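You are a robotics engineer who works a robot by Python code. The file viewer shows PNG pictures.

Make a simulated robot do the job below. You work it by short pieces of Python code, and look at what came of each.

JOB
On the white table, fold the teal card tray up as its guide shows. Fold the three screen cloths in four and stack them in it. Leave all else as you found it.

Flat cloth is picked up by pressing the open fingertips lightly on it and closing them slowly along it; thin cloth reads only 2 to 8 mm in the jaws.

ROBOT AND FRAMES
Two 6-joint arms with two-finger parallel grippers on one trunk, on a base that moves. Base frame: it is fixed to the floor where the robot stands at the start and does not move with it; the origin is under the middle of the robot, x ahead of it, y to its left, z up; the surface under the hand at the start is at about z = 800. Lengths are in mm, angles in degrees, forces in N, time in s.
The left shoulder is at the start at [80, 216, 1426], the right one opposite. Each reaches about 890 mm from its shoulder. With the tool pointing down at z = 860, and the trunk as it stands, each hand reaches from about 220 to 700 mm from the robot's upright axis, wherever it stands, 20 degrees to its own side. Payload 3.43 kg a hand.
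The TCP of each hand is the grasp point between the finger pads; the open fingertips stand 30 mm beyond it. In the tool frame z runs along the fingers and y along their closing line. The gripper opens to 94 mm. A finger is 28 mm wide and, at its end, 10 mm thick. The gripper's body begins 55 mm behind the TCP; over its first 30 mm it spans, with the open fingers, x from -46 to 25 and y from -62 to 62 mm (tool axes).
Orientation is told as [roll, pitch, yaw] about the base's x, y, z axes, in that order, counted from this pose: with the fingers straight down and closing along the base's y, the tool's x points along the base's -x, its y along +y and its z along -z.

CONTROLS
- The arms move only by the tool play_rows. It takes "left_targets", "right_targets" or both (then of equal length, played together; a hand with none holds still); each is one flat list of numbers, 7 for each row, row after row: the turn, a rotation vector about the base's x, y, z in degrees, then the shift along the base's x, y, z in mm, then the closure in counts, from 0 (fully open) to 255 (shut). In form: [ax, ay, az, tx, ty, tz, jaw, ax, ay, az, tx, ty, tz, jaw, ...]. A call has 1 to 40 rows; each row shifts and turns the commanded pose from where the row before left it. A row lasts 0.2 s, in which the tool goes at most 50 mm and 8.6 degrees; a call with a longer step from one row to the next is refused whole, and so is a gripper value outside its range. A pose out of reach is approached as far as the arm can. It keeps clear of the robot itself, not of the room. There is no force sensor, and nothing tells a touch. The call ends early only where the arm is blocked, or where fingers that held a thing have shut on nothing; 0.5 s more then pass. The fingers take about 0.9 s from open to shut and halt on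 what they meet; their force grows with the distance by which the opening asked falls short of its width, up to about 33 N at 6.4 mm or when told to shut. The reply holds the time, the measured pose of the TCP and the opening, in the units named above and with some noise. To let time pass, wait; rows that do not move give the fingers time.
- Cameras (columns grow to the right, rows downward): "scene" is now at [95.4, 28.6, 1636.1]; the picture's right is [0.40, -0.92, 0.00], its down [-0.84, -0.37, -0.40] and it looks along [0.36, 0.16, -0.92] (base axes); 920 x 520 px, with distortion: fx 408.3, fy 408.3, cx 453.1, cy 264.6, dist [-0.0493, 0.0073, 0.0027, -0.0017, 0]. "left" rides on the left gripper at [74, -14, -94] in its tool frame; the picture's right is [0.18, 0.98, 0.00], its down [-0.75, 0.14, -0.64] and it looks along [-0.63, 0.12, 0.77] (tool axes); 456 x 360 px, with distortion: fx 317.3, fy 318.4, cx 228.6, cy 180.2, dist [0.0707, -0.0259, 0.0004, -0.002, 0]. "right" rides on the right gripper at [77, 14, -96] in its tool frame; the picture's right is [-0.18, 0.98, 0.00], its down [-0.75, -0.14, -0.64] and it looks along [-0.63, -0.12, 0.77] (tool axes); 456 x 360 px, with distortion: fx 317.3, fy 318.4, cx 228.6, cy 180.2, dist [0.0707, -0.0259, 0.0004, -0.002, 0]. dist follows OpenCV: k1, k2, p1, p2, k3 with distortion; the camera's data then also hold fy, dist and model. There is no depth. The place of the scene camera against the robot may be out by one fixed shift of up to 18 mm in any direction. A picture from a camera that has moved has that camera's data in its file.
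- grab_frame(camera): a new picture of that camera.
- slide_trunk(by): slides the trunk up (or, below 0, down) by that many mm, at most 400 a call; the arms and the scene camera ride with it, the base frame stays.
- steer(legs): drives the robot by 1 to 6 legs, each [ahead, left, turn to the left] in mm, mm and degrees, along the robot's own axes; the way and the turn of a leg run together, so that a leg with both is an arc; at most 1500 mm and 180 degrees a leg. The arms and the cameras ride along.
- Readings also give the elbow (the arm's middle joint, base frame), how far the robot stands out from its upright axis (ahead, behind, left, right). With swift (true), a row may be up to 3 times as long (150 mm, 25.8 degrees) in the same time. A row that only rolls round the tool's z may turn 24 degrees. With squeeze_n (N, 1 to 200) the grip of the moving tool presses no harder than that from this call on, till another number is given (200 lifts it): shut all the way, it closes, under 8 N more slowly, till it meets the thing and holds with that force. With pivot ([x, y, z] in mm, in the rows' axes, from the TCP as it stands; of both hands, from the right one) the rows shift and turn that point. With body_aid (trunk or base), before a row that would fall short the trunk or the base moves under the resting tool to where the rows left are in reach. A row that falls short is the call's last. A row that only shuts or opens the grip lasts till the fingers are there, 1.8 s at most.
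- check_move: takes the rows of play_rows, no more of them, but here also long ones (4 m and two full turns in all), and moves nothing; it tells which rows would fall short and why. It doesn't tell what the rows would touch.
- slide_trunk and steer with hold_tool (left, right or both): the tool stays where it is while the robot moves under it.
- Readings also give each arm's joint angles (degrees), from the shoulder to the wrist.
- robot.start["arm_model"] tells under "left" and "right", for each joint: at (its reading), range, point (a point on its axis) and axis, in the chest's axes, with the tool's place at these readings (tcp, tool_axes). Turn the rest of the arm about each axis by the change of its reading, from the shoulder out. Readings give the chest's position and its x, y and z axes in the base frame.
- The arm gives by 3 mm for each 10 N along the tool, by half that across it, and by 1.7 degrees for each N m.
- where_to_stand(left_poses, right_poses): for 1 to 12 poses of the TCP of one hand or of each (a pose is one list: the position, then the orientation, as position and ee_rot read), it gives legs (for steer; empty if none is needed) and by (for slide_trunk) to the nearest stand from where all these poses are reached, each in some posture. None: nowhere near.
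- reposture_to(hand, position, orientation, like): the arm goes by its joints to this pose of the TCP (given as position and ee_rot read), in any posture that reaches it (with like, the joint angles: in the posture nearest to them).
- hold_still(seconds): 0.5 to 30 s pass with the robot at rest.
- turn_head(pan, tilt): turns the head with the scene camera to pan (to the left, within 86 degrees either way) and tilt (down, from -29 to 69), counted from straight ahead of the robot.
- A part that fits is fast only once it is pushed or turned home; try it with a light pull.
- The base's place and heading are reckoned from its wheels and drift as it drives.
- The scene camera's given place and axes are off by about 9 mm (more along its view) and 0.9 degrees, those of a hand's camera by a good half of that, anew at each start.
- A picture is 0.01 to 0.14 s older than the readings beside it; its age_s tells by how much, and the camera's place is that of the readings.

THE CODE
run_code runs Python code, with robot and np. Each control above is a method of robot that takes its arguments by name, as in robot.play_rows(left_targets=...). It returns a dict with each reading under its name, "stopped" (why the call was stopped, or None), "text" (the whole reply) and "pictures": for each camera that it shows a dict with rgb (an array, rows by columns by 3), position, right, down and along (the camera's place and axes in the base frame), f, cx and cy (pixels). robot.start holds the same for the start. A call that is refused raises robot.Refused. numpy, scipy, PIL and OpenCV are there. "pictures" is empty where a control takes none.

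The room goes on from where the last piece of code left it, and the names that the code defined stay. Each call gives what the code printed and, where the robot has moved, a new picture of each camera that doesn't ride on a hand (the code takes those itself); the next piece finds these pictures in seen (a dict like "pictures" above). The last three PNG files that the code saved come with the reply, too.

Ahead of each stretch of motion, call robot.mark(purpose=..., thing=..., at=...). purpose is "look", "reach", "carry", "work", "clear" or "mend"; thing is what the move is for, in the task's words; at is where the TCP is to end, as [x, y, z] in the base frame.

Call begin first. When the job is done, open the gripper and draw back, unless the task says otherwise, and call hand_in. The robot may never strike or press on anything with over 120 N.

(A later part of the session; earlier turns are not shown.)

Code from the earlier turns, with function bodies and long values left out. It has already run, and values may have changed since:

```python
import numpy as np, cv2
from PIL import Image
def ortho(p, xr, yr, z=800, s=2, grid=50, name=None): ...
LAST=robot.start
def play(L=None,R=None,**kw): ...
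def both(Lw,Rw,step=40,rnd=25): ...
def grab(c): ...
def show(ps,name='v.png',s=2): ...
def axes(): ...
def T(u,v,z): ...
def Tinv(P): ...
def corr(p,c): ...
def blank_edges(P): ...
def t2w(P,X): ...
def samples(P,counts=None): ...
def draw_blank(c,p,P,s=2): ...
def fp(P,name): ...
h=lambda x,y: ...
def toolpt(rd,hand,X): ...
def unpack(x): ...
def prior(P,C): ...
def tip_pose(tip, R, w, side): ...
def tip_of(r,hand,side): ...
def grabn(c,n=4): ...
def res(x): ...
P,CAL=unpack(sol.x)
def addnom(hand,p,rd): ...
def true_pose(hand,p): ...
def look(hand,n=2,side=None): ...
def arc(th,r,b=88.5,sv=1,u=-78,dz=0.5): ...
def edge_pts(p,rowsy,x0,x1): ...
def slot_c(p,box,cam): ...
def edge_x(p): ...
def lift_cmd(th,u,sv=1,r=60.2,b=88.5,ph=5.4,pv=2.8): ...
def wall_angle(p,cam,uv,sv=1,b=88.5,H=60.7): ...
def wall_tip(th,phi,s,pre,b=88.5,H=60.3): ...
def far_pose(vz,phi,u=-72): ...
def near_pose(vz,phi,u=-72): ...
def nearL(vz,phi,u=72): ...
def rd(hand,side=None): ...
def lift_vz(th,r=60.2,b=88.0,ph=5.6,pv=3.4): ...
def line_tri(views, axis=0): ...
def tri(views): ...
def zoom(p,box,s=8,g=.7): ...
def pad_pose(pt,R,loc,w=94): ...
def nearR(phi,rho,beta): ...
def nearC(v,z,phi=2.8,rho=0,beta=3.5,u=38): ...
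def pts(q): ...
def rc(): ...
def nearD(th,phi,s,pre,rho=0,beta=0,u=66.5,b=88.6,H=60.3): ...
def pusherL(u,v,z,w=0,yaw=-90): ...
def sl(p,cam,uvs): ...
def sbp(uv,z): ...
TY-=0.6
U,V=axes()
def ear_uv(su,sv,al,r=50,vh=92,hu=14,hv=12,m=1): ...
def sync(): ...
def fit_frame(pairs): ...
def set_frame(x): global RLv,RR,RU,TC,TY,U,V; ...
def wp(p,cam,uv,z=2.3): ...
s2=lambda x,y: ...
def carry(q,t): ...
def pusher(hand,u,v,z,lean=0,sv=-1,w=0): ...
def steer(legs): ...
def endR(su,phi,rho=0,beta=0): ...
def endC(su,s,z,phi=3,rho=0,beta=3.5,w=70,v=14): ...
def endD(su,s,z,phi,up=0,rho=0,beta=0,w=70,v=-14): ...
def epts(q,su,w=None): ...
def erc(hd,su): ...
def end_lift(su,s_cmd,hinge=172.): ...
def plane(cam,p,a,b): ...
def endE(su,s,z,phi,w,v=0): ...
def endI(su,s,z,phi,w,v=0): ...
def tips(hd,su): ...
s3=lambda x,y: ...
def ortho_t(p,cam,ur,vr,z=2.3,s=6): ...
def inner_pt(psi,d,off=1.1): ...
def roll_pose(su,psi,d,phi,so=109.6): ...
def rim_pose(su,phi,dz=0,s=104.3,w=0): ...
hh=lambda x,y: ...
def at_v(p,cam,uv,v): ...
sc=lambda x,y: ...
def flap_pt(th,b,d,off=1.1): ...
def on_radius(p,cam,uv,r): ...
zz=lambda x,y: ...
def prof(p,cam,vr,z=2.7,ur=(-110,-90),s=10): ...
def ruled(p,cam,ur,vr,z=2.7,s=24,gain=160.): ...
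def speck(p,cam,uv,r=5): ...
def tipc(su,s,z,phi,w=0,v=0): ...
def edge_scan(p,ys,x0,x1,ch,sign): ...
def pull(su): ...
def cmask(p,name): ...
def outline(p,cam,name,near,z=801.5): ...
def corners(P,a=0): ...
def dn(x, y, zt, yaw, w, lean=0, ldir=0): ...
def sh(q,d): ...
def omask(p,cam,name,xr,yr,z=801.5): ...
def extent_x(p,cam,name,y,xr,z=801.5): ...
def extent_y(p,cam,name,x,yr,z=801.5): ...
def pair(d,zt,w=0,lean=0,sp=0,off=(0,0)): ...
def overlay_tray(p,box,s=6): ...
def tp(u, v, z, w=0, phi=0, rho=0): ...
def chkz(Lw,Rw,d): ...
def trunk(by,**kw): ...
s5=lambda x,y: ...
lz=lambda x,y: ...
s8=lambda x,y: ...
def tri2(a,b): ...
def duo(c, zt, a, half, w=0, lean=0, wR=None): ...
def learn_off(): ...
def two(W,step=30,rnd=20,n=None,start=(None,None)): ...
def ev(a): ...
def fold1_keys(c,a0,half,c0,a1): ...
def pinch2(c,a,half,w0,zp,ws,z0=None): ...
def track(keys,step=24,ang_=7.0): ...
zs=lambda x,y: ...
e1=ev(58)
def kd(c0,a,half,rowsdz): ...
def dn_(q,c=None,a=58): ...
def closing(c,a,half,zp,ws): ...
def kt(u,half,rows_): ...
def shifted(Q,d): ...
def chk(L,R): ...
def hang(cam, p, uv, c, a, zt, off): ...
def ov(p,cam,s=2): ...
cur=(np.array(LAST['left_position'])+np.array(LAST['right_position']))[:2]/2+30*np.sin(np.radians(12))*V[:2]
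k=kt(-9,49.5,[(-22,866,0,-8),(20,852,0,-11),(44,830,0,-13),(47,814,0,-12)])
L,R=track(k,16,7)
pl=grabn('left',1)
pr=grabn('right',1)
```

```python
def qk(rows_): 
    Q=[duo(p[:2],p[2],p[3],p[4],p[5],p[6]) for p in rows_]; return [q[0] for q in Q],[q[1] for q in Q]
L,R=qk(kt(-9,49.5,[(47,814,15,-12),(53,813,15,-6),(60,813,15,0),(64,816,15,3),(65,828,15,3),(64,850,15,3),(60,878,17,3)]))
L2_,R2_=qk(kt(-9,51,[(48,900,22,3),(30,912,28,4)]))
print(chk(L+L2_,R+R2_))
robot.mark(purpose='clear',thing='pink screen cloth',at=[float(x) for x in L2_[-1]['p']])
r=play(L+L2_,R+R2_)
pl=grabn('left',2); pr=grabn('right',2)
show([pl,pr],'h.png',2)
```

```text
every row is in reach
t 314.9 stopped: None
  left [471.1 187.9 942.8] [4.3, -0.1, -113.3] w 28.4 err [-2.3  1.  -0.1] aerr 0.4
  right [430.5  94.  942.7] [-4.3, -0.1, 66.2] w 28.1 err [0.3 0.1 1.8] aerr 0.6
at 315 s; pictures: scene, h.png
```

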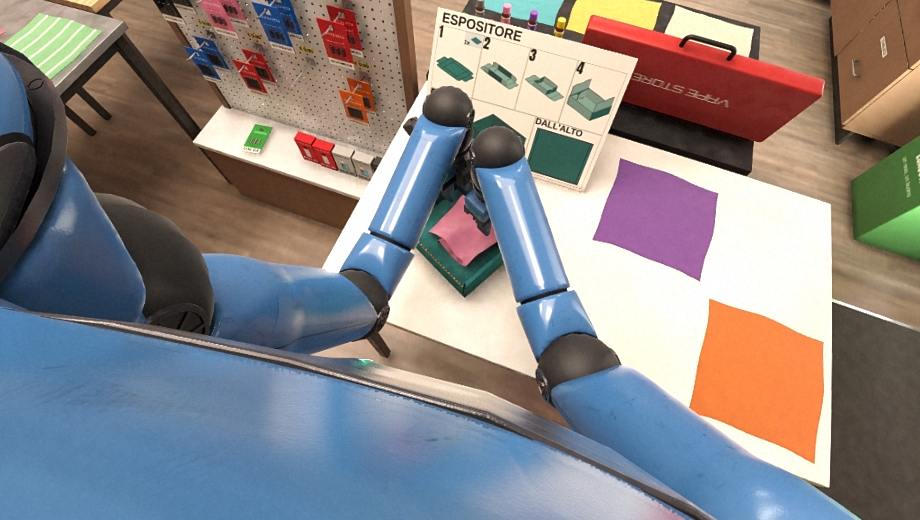

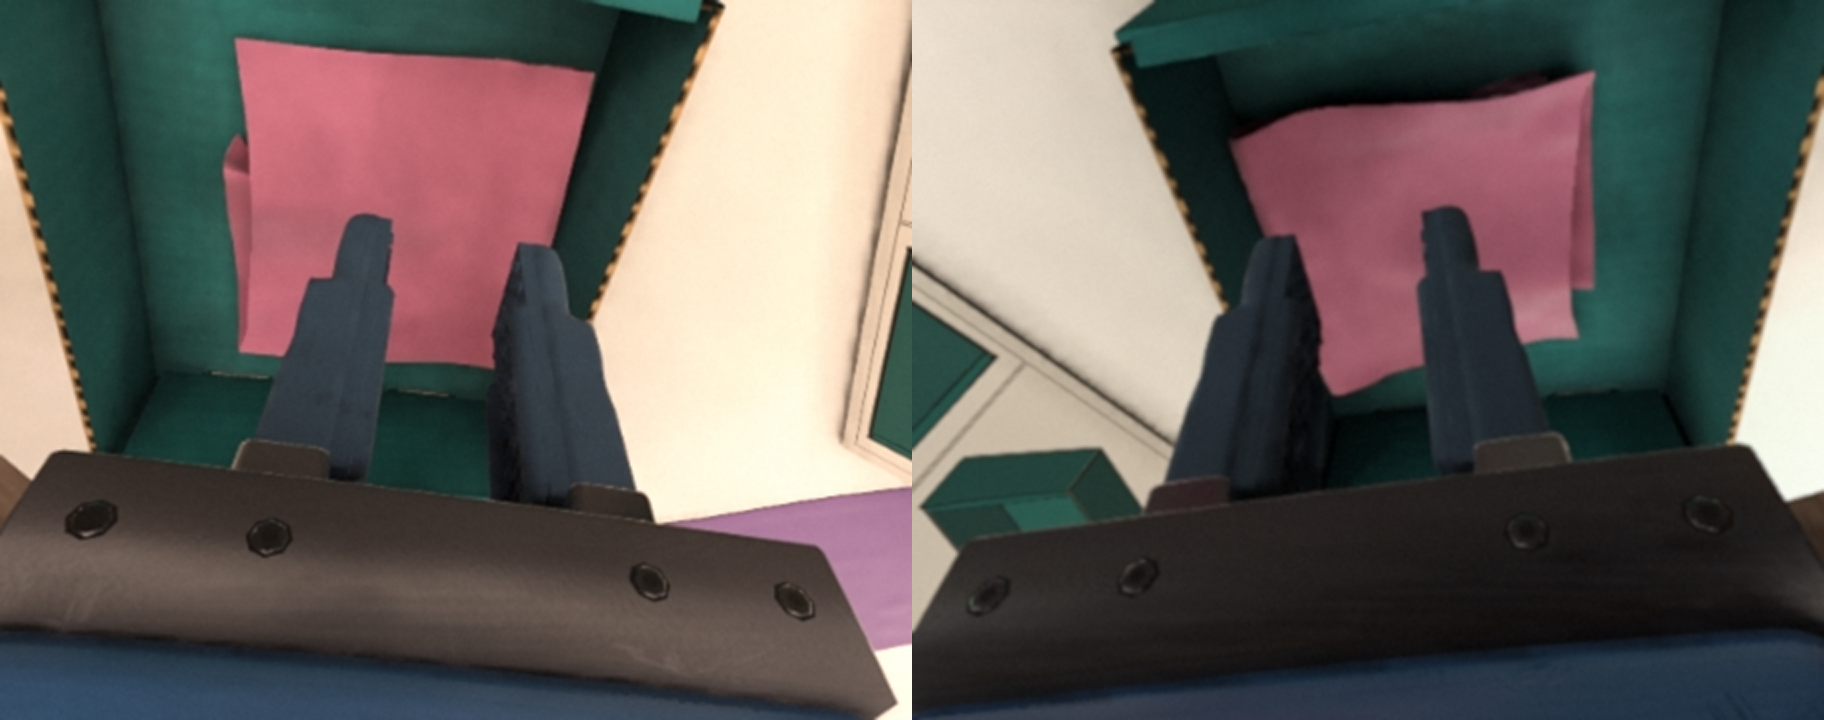

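```python
for nm,(cam,p,uv,z) in dict(a=('left',pl,h(236,39),6),b=('left',pl,h(595,72),9),c=('left',pl,h(240,351),7),d=('left',pl,h(225,165),7),e=('right',pr,hh(1594,72),8),f=('right',pr,hh(1230,143),10),g=('right',pr,hh(1577,338),6),i=('right',pr,hh(1335,396),9)).items():
    print(nm,np.round(Tinv(wp(p,cam,uv,z)),1))
for nm,v in dict(NL=[('left',pl,h(236,39)),('right',pr,hh(1577,338))],FL=[('left',pl,h(595,72)),('right',pr,hh(1335,396))],NR=[('left',pl,h(240,351)),('right',pr,hh(1594,72))]).items(): print(nm,np.round(Tinv(tri(v)),1))
ps=grabn('scene',3)
Po=outline(ps,'scene','orange',(403,-521)); Pp=outline(ps,'scene','purple',(683,-240))
print(corners(Po).round(1)); print(corners(Pp).round(1))
o=ortho(corr(ps,CAL['scene']),(200,880),(-720,0),801,1.5,50,'o.png')
```

```text
a [ 53.9 -40.5   6. ]
b [67.2 83.   9. ]
c [-83.7 -42.4   7. ]
d [  8.9 -45.8   7. ]
e [-60.9 -42.6   8. ]
f [-58.7  90.4  10. ]
g [ 57.7 -40.    6. ]
i [78.3 81.1  9. ]
NL [ 54.9 -39.7   9.4]
FL [69.7 78.9 18.5]
NR [-67.1 -38.9  25.9]
[[ 283.7 -403.1]
 [ 522.9 -399.6]
 [ 531.5 -647.3]
 [ 280.4 -650.5]]
[[ 559.2 -120.3]
 [ 802.3 -124.4]
 [ 807.5 -369.3]
 [ 561.9 -367.6]]
at 315 s; pictures: o.png
```

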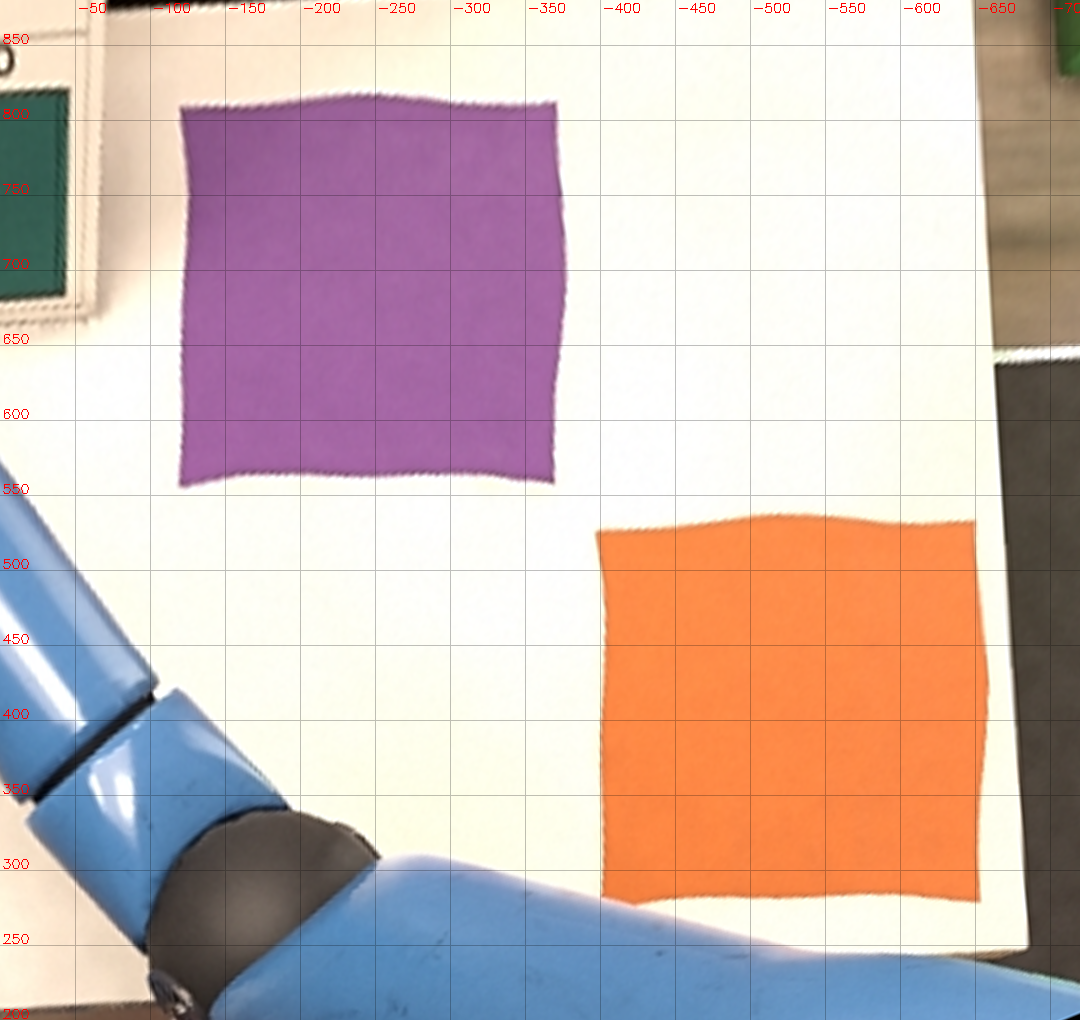

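```python
for y in (-440,-620): print(y,extent_x(ps,'scene','orange',y,(250,560)))
print(extent_y(ps,'scene','orange',405,(-700,-380)))
k=kt(-9,51,[(30,912,28,4)])+[(432,20,912,-16,64,34,3),(414,-120,895,-6,80,42,1),(405.5,-249,848,.9,90,44,0)]
L,R=track(k,42,8)
print(len(L),chk(L,R))
robot.mark(purpose='reach',thing='orange screen cloth',at=[404.,-440.,878.])
r=play(L,R)
psB=grabn('scene',3)
r=steer([[0,-281,0]])
ps=grabn('scene',3); pl=grabn('left',3); pr=grabn('right',3)
show([pl,pr],'h.png',2)
Image.fromarray(np.hstack([zoom(psB,(390,160,540,310),6),zoom(ps,(275,110,425,260),6)])).save('z.png')
```

```text
-440 (np.float64(280.2), np.float64(527.2))
-620 (np.float64(281.8), np.float64(530.8))
(np.float64(-657.8), np.float64(-400.8))
12 every row is in reach
t 317.8 stopped: None
  left [ 404.  -158.4  878.4] [0.3, -0.2, -89.1] w 42.5 err [-0.7 -0.2 -0.6] aerr 0.2
  right [ 406.6 -338.7  878.8] [0.0, -0.3, 90.6] w 42.8 err [ 1.4 -1.   1.8] aerr 0.5
t 319.9 stopped: None
  left [ 401.9 -442.8  878. ] [0.3, 0.0, -89.2] w 42.5 err [-0.7 -0.2 -0.6] aerr 0.2
  right [ 404.4 -623.5  877.7] [-0.1, -0.4, 90.5] w 42.8 err [ 1.4 -1.   1.8] aerr 0.5
[-56.1, -301.9, -0.5]
at 320 s; pictures: scene, h.png, z.png
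```

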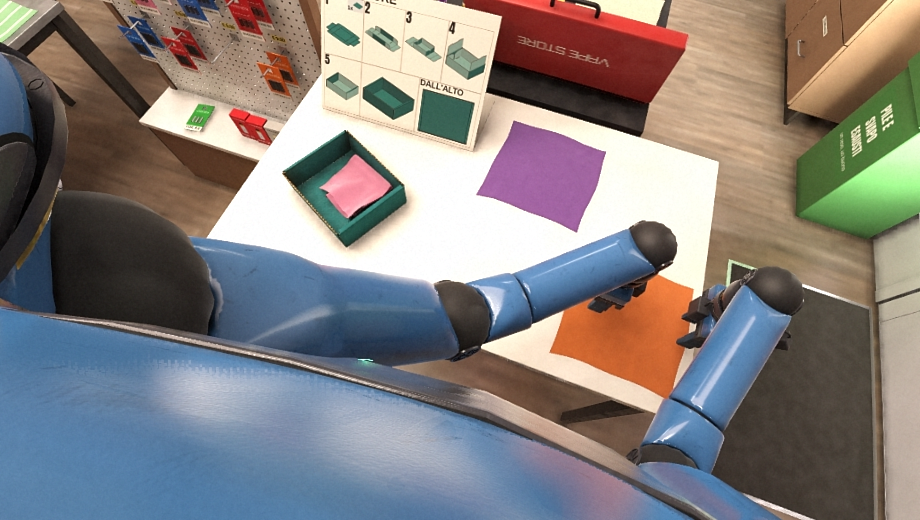

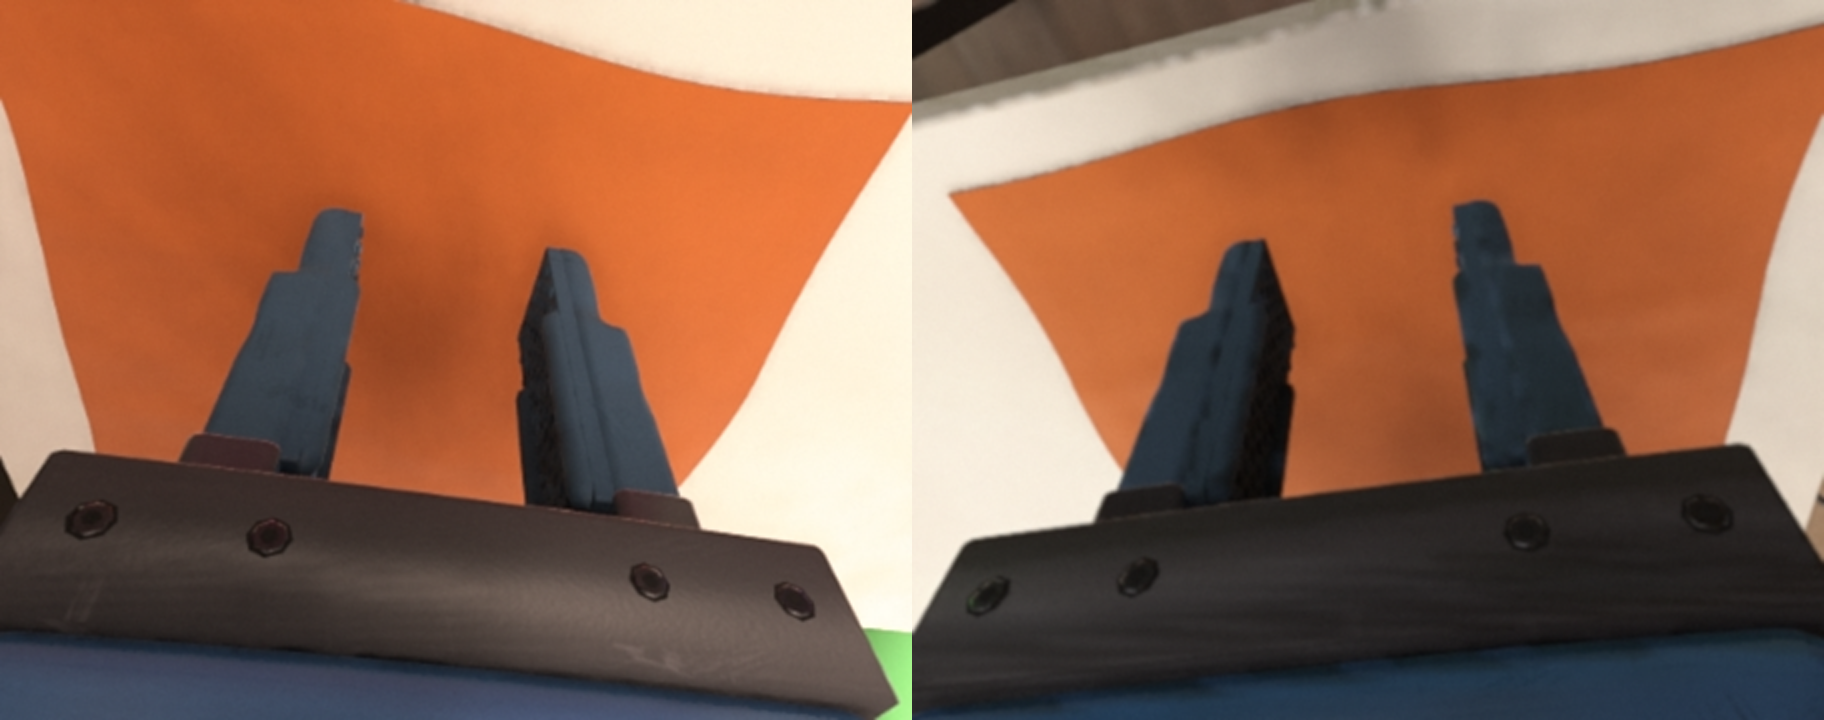

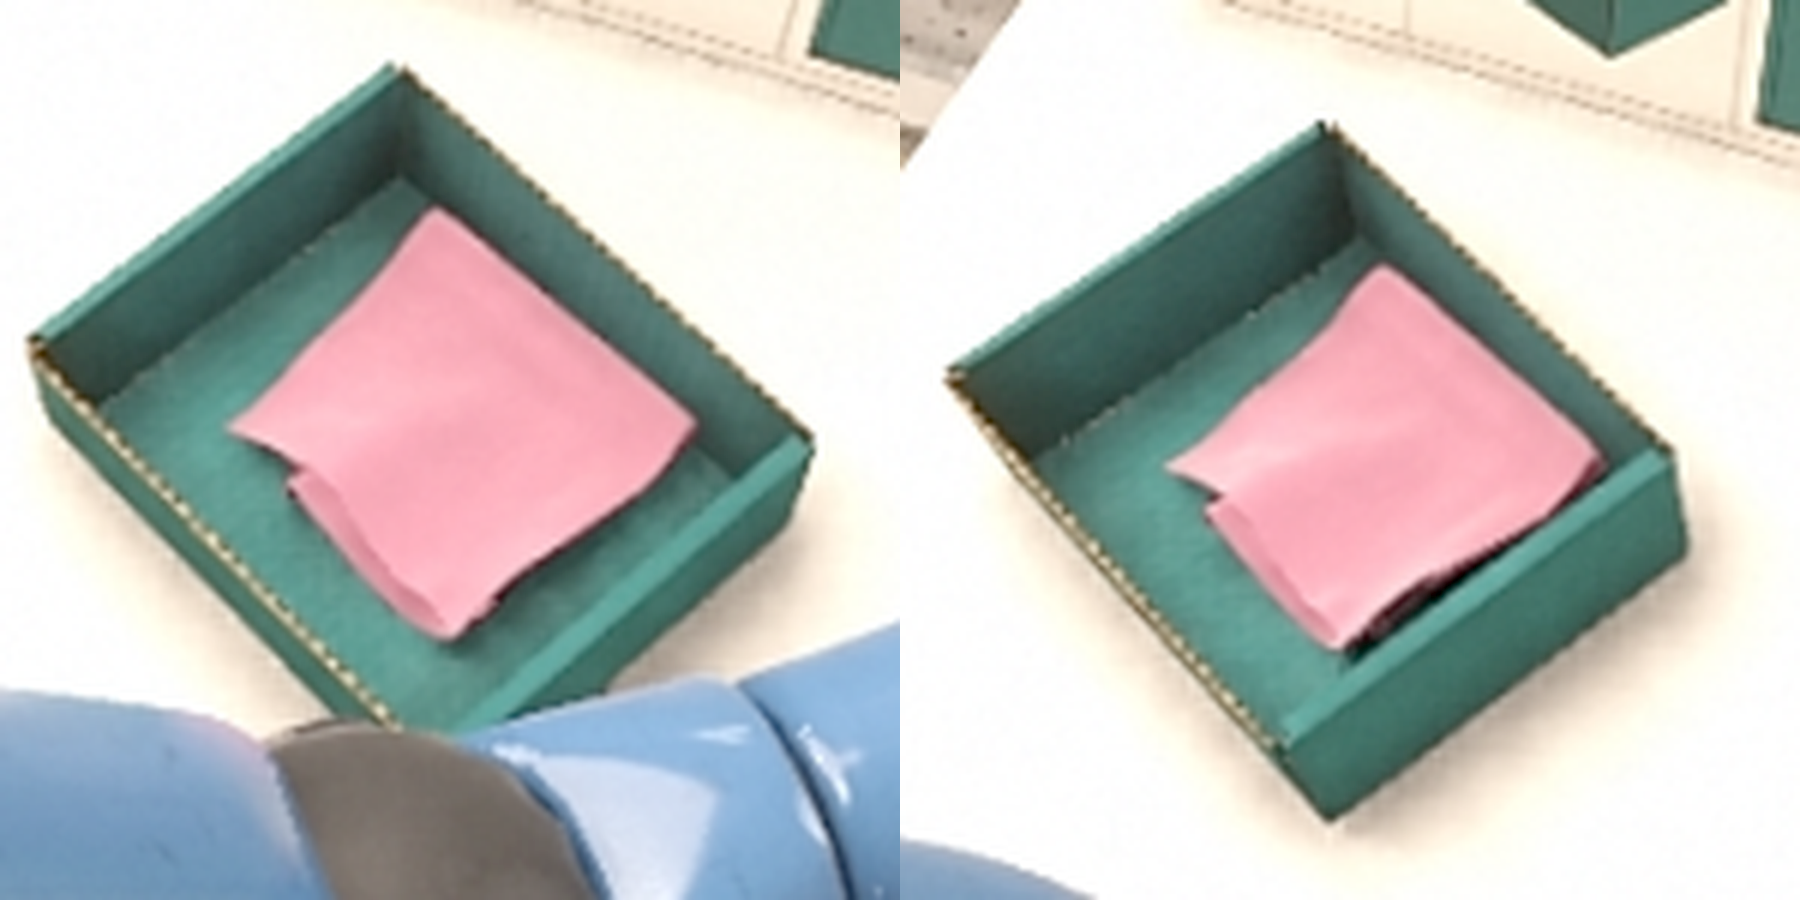

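```python
for cam,p,ys in (('left',pl,(-440,-470)),('right',pr,(-640,-620,-590))):
    for y in ys: print(cam,y,extent_x(p,cam,'orange',y,(250,560)))
print(wp(pl,'left',h(640,69),1.4),wp(pl,'left',h(450,11),1.4),wp(pr,'right',hh(1350,97),1.4),wp(pr,'right',hh(949,193),1.4))
print(corners(outline(ps,'scene','orange',(380,-560))).round(1))
print(corners(outline(ps,'scene','purple',(683,-240))).round(1))
```

```text
left -440 (np.float64(279.8), np.float64(523.8))
left -470 (np.float64(279.8), np.float64(526.8))
right -640 (np.float64(284.2), np.float64(527.2))
right -620 (np.float64(279.8), np.float64(526.2))
right -590 (np.float64(282.8), np.float64(525.8))
[ 444.9482393  -399.80338118  801.4       ] [ 392.784593   -396.83817955  801.4       ] [ 405.09422271 -649.72162794  801.4       ] [ 527.11082999 -642.05314348  801.4       ]
[[ 272.  -398.4]
 [ 412.1 -436.7]
 [ 529.1 -641.7]
 [ 282.1 -640.2]]
[[ 558.1 -118.5]
 [ 799.8 -122.2]
 [ 805.7 -363.6]
 [ 560.9 -363.6]]
at 320 s; pictures: none, as the robot has not moved
```

```python
co=np.array([404.3,-523.5]); a0=.6; hf=91
learn_off()
L,R,_,_=pinch2(co,a0,hf,44,799.2,[])
Lc,Rc=closing(co,a0,hf,799.2,[33,22,11,0])
c0=np.array([400,-215.])
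up,down,rel=fold1_keys(co,a0,hf,c0,58)
Lu,Ru=track(up,30,7); Ld,Rd=track(down,18)
print(chk(L+Lc+Lu,R+Rc+Ru)); print(chk(Lu[2::2]+Ld+[q[0] for q in rel],Ru[2::2]+Rd+[q[1] for q in rel]))
robot.mark(purpose='reach',thing='orange screen cloth',at=[float(x) for x in L[-1]['p']])
r=play(L+Lc,R+Rc)
pl=grabn('left',1); pr=grabn('right',1)
show([pl,pr],'h.png',2)
```

```text
every row is in reach
every row is in reach
t 328.6 stopped: None
  left [ 403.7 -430.2  831.4] [0.3, -0.2, -89.2] w 2.5 err [-0.3  2.1  1.7] aerr 0.3
  right [ 405.3 -611.4  831.6] [-0.2, 0.2, 90.6] w 2.9 err [1.4 2.1 4.3] aerr 0.5
at 329 s; pictures: scene, h.png
```

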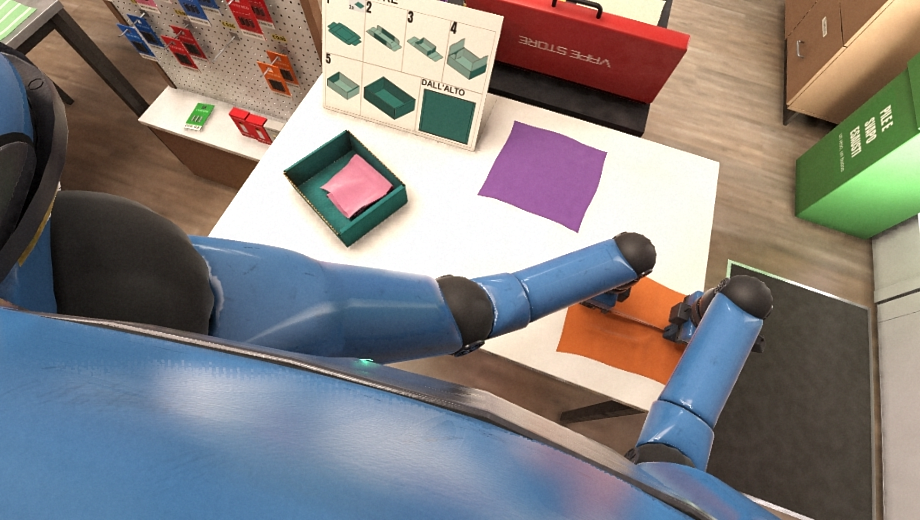

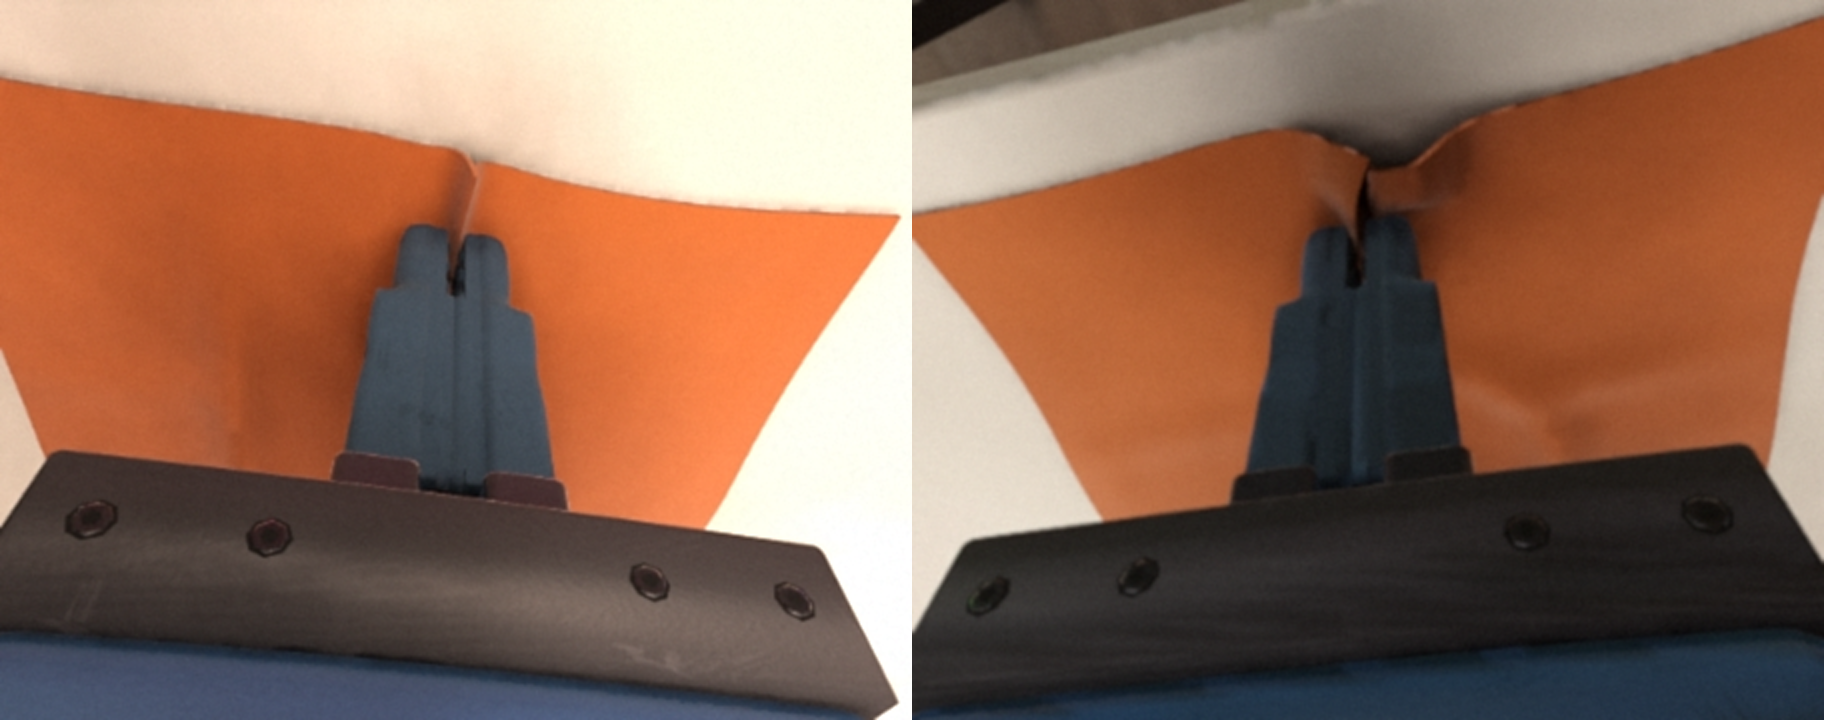

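```python
robot.mark(purpose='work',thing='orange screen cloth',at=[float(x) for x in Lu[-1]['p']])
r=play(Lu,Ru)
pl=grabn('left',1); pr=grabn('right',1); ps=grabn('scene',1)
show([pl,pr],'h.png',2)
```

```text
t 333.5 stopped: None
  left [ 362.4 -100.7  956.3] [1.7, 0.0, -32.1] w 2.5 err [-0.8  2.3 -0.3] aerr 0.3
  right [ 516.6 -197.9  956.8] [-1.6, -0.3, 147.9] w 2.9 err [1.1 0.7 2.6] aerr 0.4
at 334 s; pictures: scene, h.png
```

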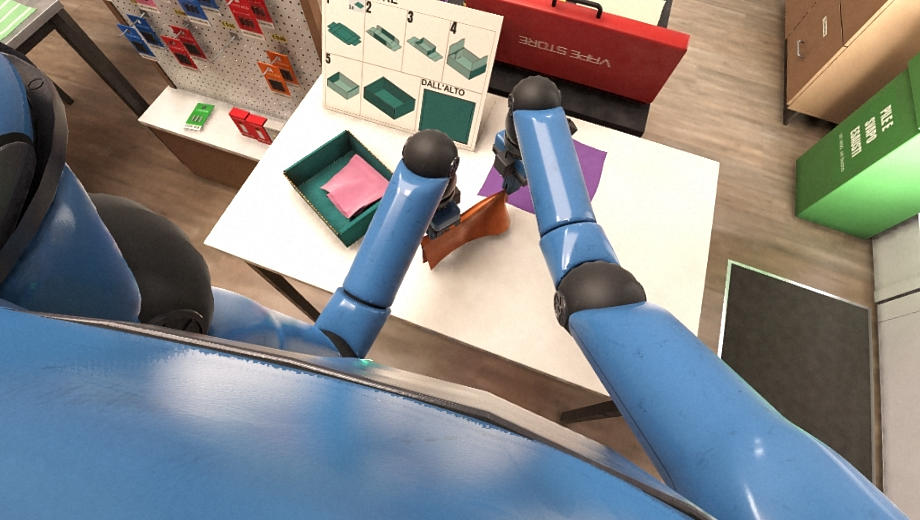

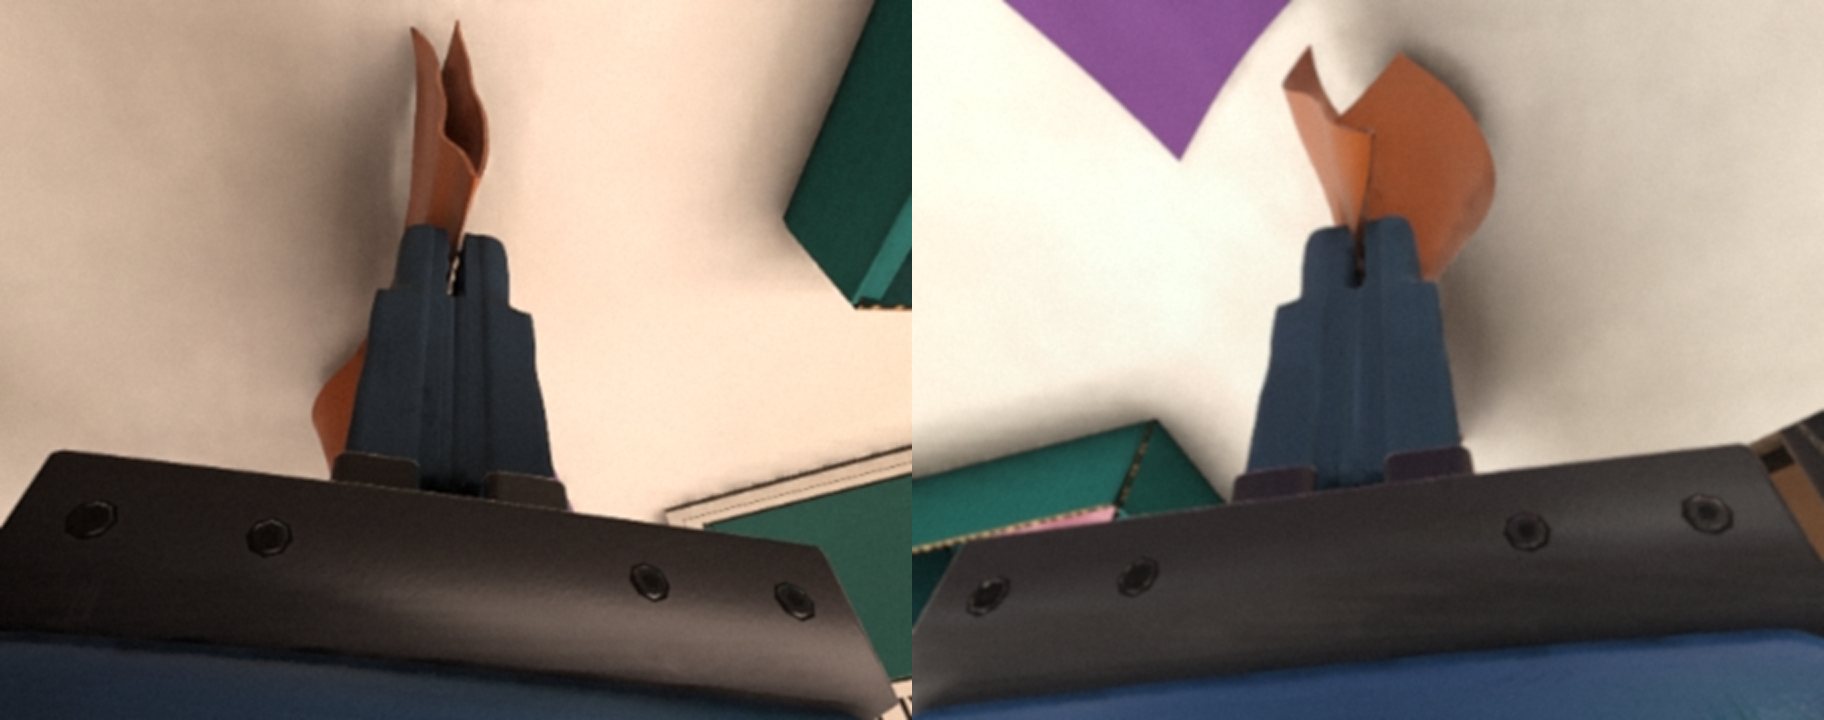

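```python
ps=grabn('scene',3)
Image.fromarray(zoom(ps,(405,170,535,280),8)).save('z.png')
top=np.array(up[-1][:2])
for off in (-60,-70,-80,-90,-100):
    print(off,'bulge',hang('right',pr,hh(1496,180),top,58,926,off))
for off in (-110,-115,-120,-125):
    print(off,'near corner',hang('right',pr,hh(1398,53),top,58,926,off),'far corner',hang('right',pr,hh(1310,46),top,58,926,off))
for off in (120,125):
    print(off,'near corner',hang('left',pl,h(411,27),top,58,926,off),'far corner',hang('left',pl,h(458,20),top,58,926,off))
P=tri([('left',pl,h(312,412)),('right',pr,hh(1496,180))]); print(dn_(P,top,58),926-P[2])
```

```text
-60 bulge [-40.  -60.   98.2]
-70 bulge [-38.1 -70.   77.8]
-80 bulge [-36.2 -80.   57.5]
-90 bulge [-34.4 -90.   37.1]
-100 bulge [ -32.5 -100.    16.8]
-110 near corner [ -10.  -110.   100.7] far corner [  23.8 -110.   131.4]
-115 near corner [ -10.7 -115.    82.4] far corner [  20.5 -115.   110.6]
-120 near corner [ -11.4 -120.    64. ] far corner [  17.1 -120.    89.8]
-125 near corner [ -12.1 -125.    45.6] far corner [  13.8 -125.    69. ]
120 near corner [-14.9 120.  106.1] far corner [  1.9 120.  129.5]
125 near corner [-15.  125.   85.1] far corner [  0.4 125.  106.5]
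[-39.4 -61. ] 96.08531040371201
at 335 s; pictures: z.png
```

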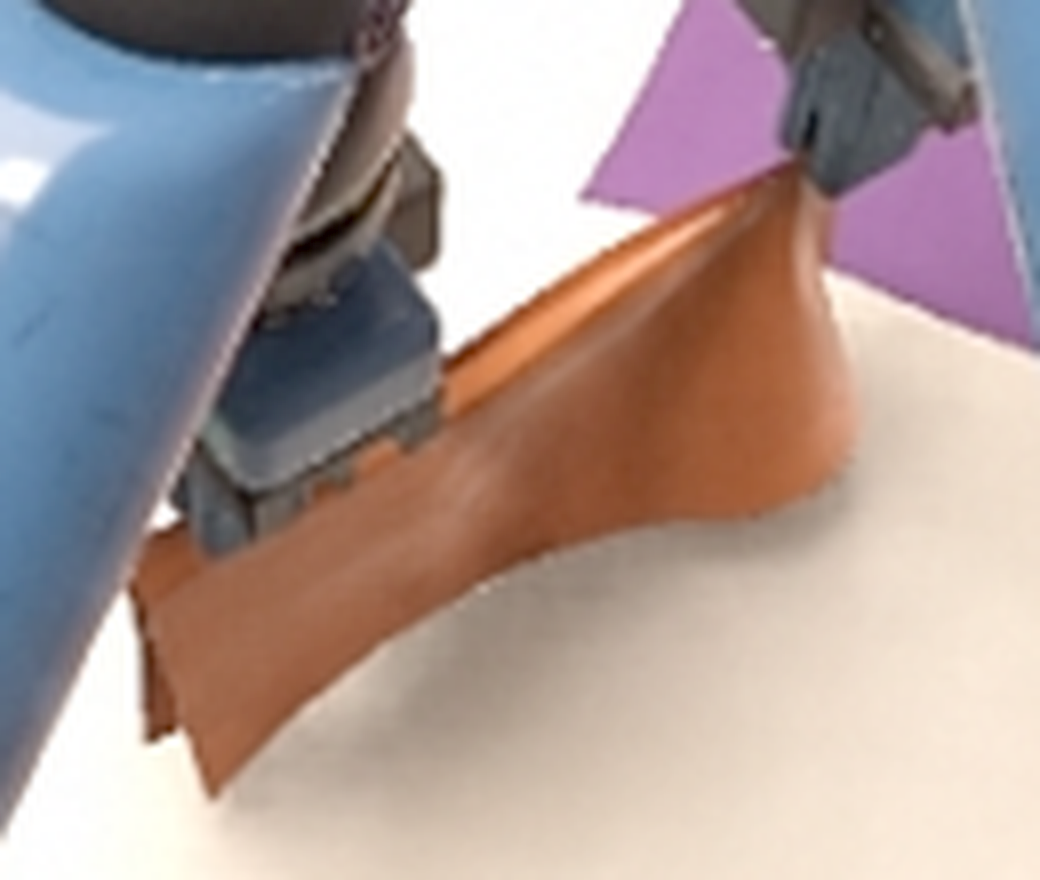

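```python
k1=kd(c0,58,hf,[(76,926,2),(72,904,3),(48,895,6),(5,891,11),(-28,872,17)])
k2=kd(c0,58,hf,[(-28,872,17),(-64,838,23),(-84,811,26)])
L1,R1=track(k1,18); L2,R2=track(k2,18)
rel=[duo(c0+d*e1,z,58,hf,w,l) for d,z,w,l in((-84,811,18,26),(-85,811,18,26),(-96,811,18,26),(-107,814,18,25))]
t=chk(L1+L2+[q[0] for q in rel],R1+R2+[q[1] for q in rel]); print(t)
if 'every row' in t:
    robot.mark(purpose='work',thing='orange screen cloth',at=[float(x) for x in L2[-1]['p']])
    r=play(L1,R1)
    pl=grabn('left',1); pr=grabn('right',1)
    show([pl,pr],'h.png',2)
```

```text
every row is in reach
t 337.6 stopped: None
  left [ 303.4 -195.4  901.7] [16.9, -0.1, -31.9] w 2.5 err [-0.6  2.4  0.4] aerr 0.1
  right [ 457.  -292.9  901.6] [-16.8, -0.1, 148.1] w 2.9 err [0.7 0.5 2.7] aerr 0.4
at 338 s; pictures: scene, h.png
```

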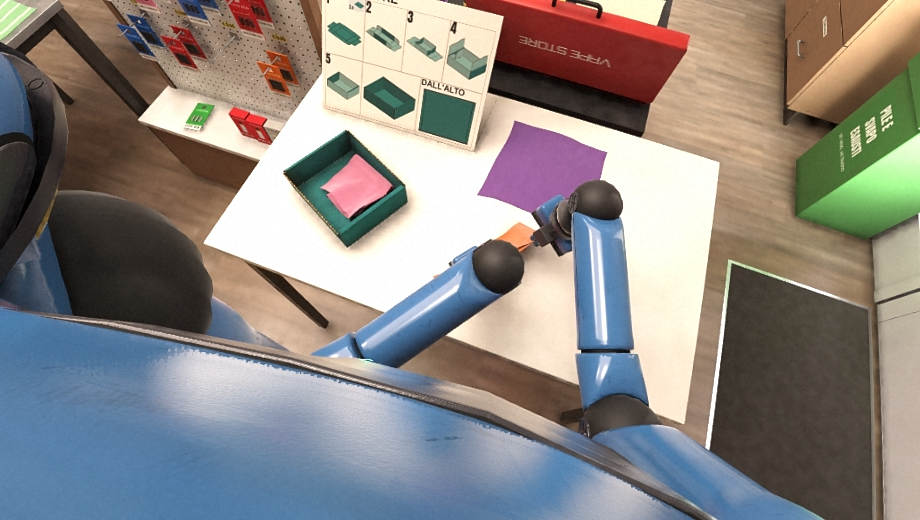

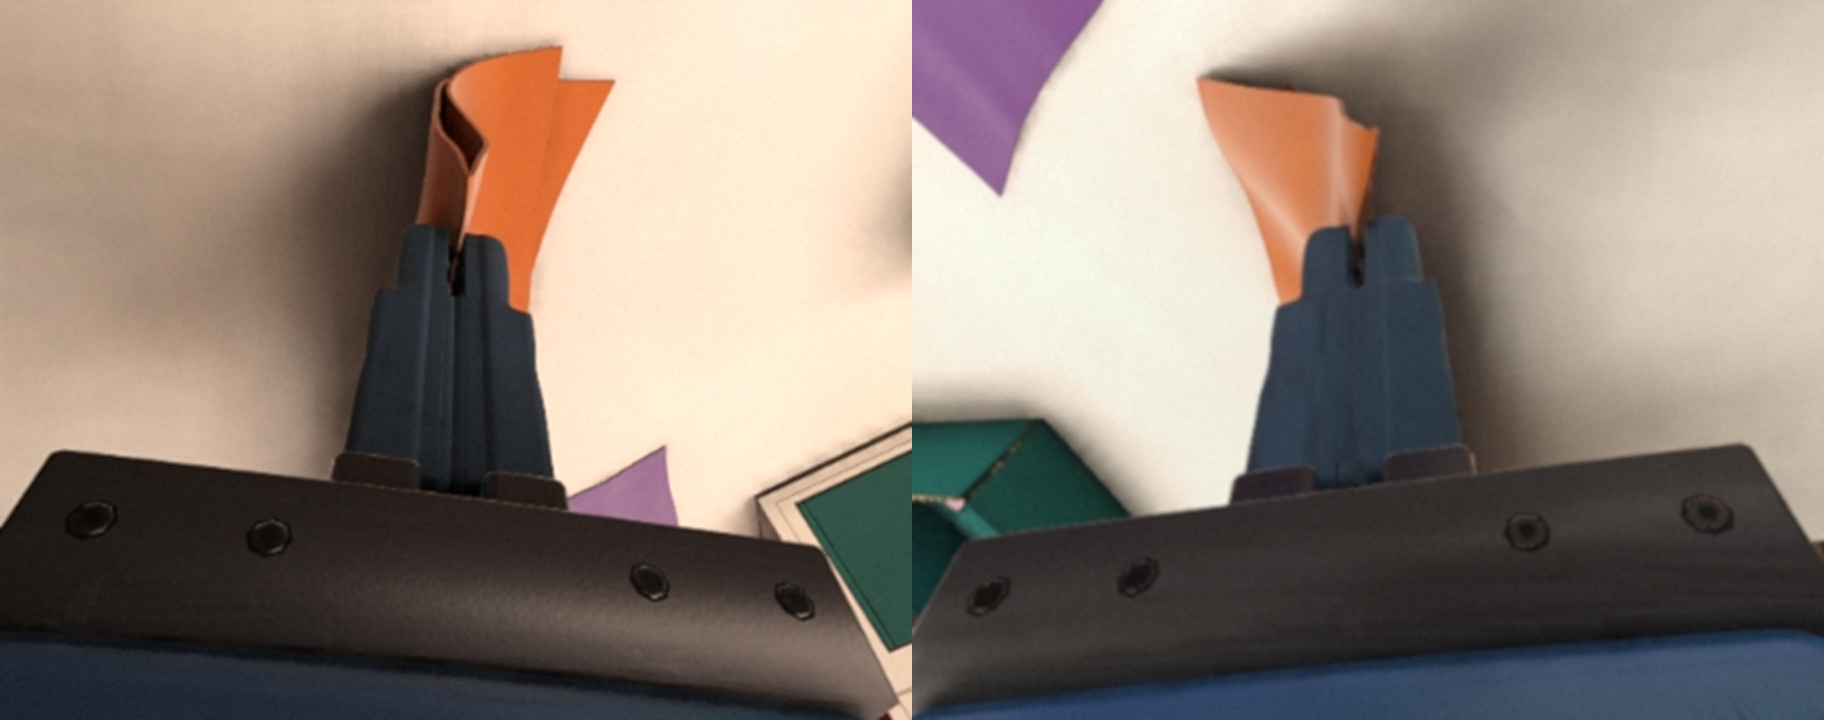

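```python
Image.fromarray(np.hstack([zoom(pl,(195,10,335,130),6),zoom(pr,(130,20,270,140),6)])).save('z.png')
for nm,(cam,p,uv) in dict(La=('left',pl,h(614,81)),Lb=('left',pl,h(562,47)),Rtop=('right',pr,hh(1198,77)),Rbot=('right',pr,hh(1290,87))).items():
    print(nm,dn_(wp(p,cam,uv,2)))
r=play(L2,R2)
pl=grabn('left',2); pr=grabn('right',2); ps=grabn('scene',2)
show([pl,pr],'h.png',2)
```

```text
La [ 47.4 121.1]
Lb [ 25.2 129.1]
Rtop [  48.7 -117.9]
Rbot [  16.7 -112.3]
t 339.6 stopped: None
  left [ 271.7 -246.2  839.2] [25.9, -0.2, -31.9] w 2.5 err [-0.3  2.8  0.6] aerr 0.1
  right [ 425.2 -343.6  839.4] [-25.5, -0.1, 148.2] w 2.9 err [0.9 1.  3.2] aerr 0.4
at 340 s; pictures: scene, z.png, h.png
```

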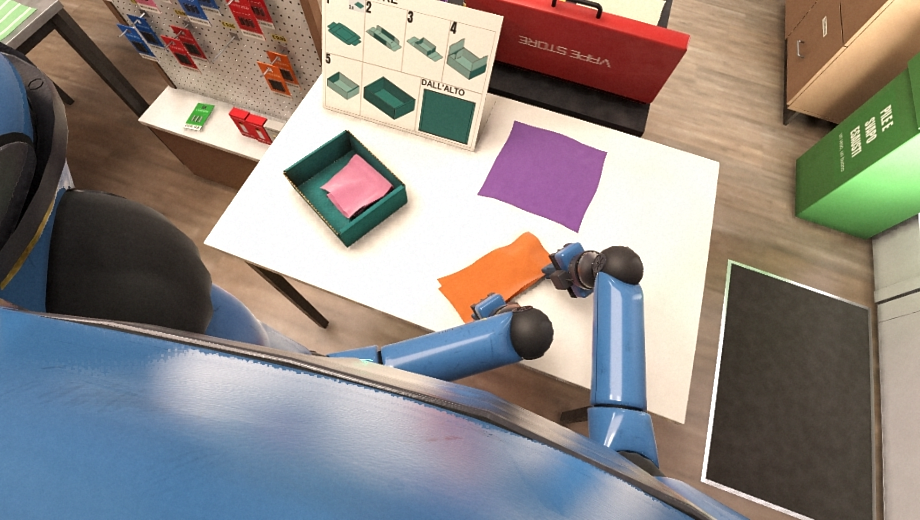

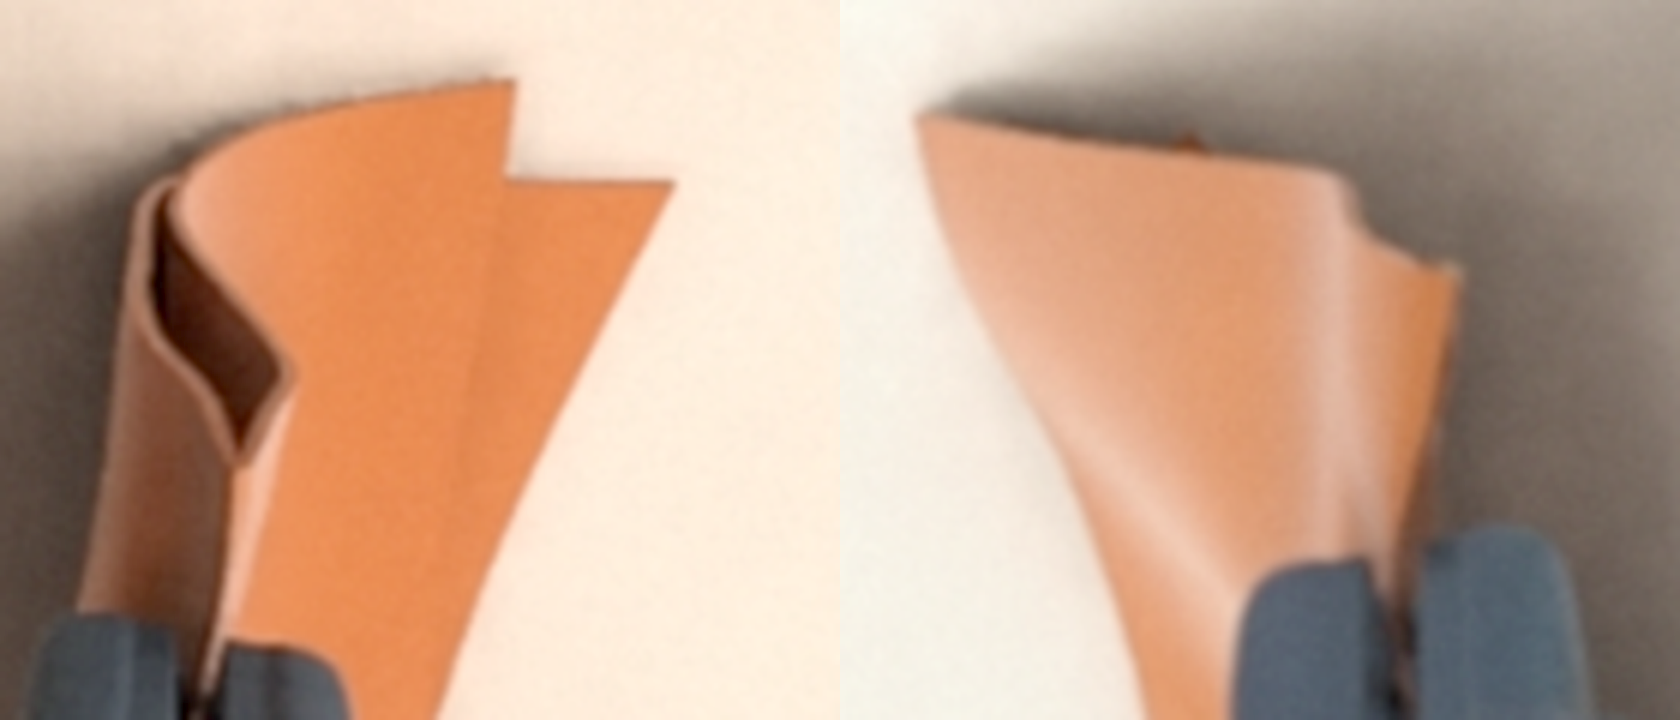

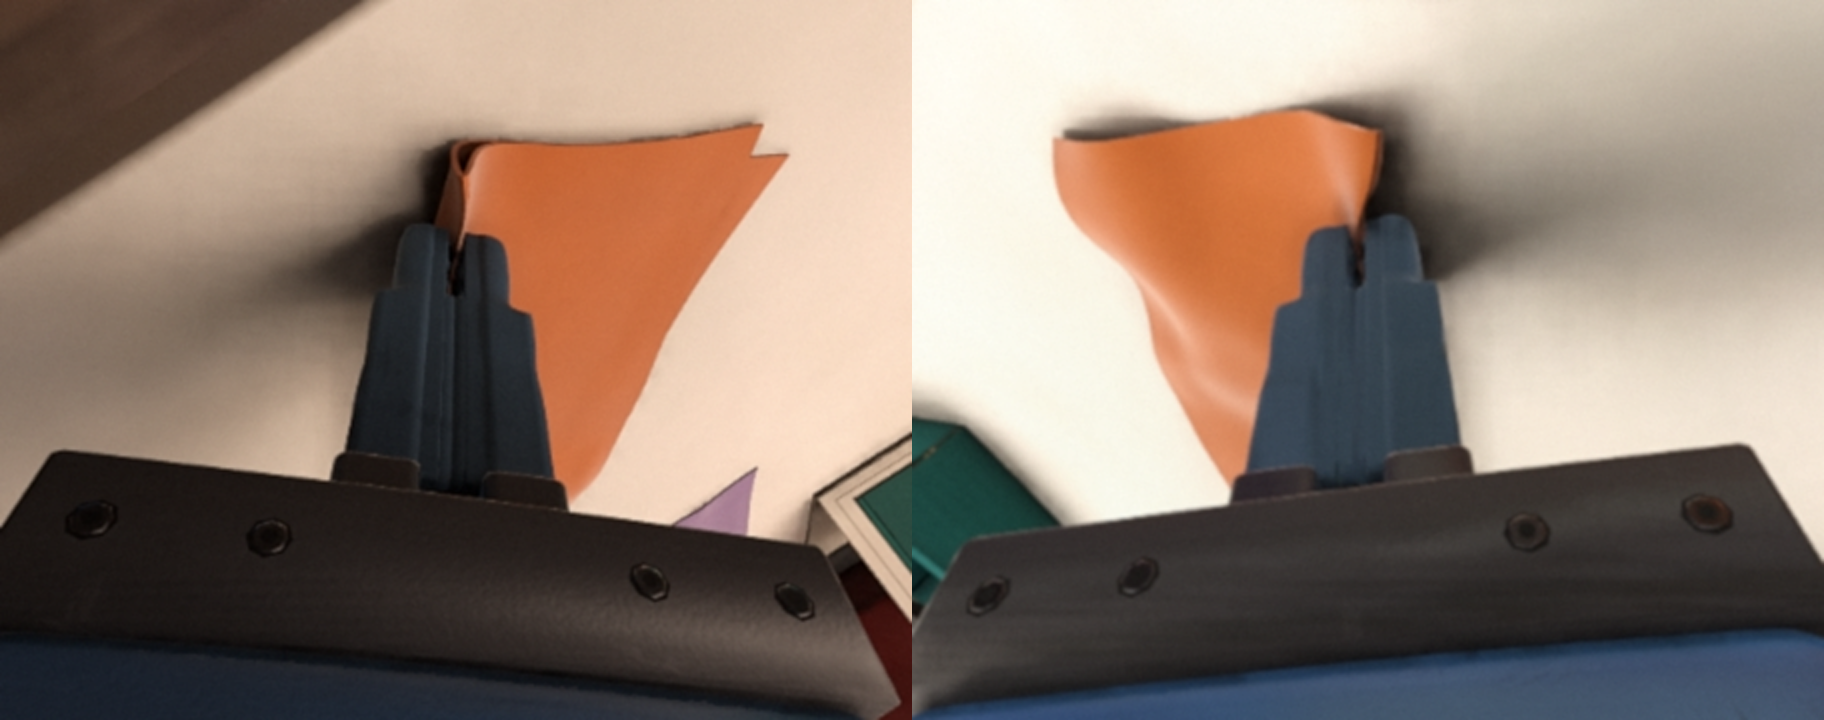

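```python
ps=grabn('scene',4); pr=grabn('right',4)
Image.fromarray(np.hstack([zoom(ps,(430,215,570,335),6,1.6),zoom(pr,(55,35,255,206),4,.8)[:720].repeat(1,0) if 0 else cv2.resize(zoom(pr,(55,35,255,206),4,.9),(842,720))])).save('z.png')
for nm,(cam,p,uv) in dict(La=('left',pl,h(789,154)),Lb=('left',pl,h(763,124)),Rtop=('right',pr,hh(1054,138)),R2=('right',pr,hh(1305,110)),R3=('right',pr,hh(1155,350))).items():
    print(nm,dn_(wp(p,cam,uv,2)))
```

```text
La [ 37.5 117.8]
Lb [ 18.9 127. ]
Rtop [  19.1 -117.7]
R2 [ -69.5 -125.3]
R3 [ 24.8 -35.5]
at 340 s; pictures: z.png
```

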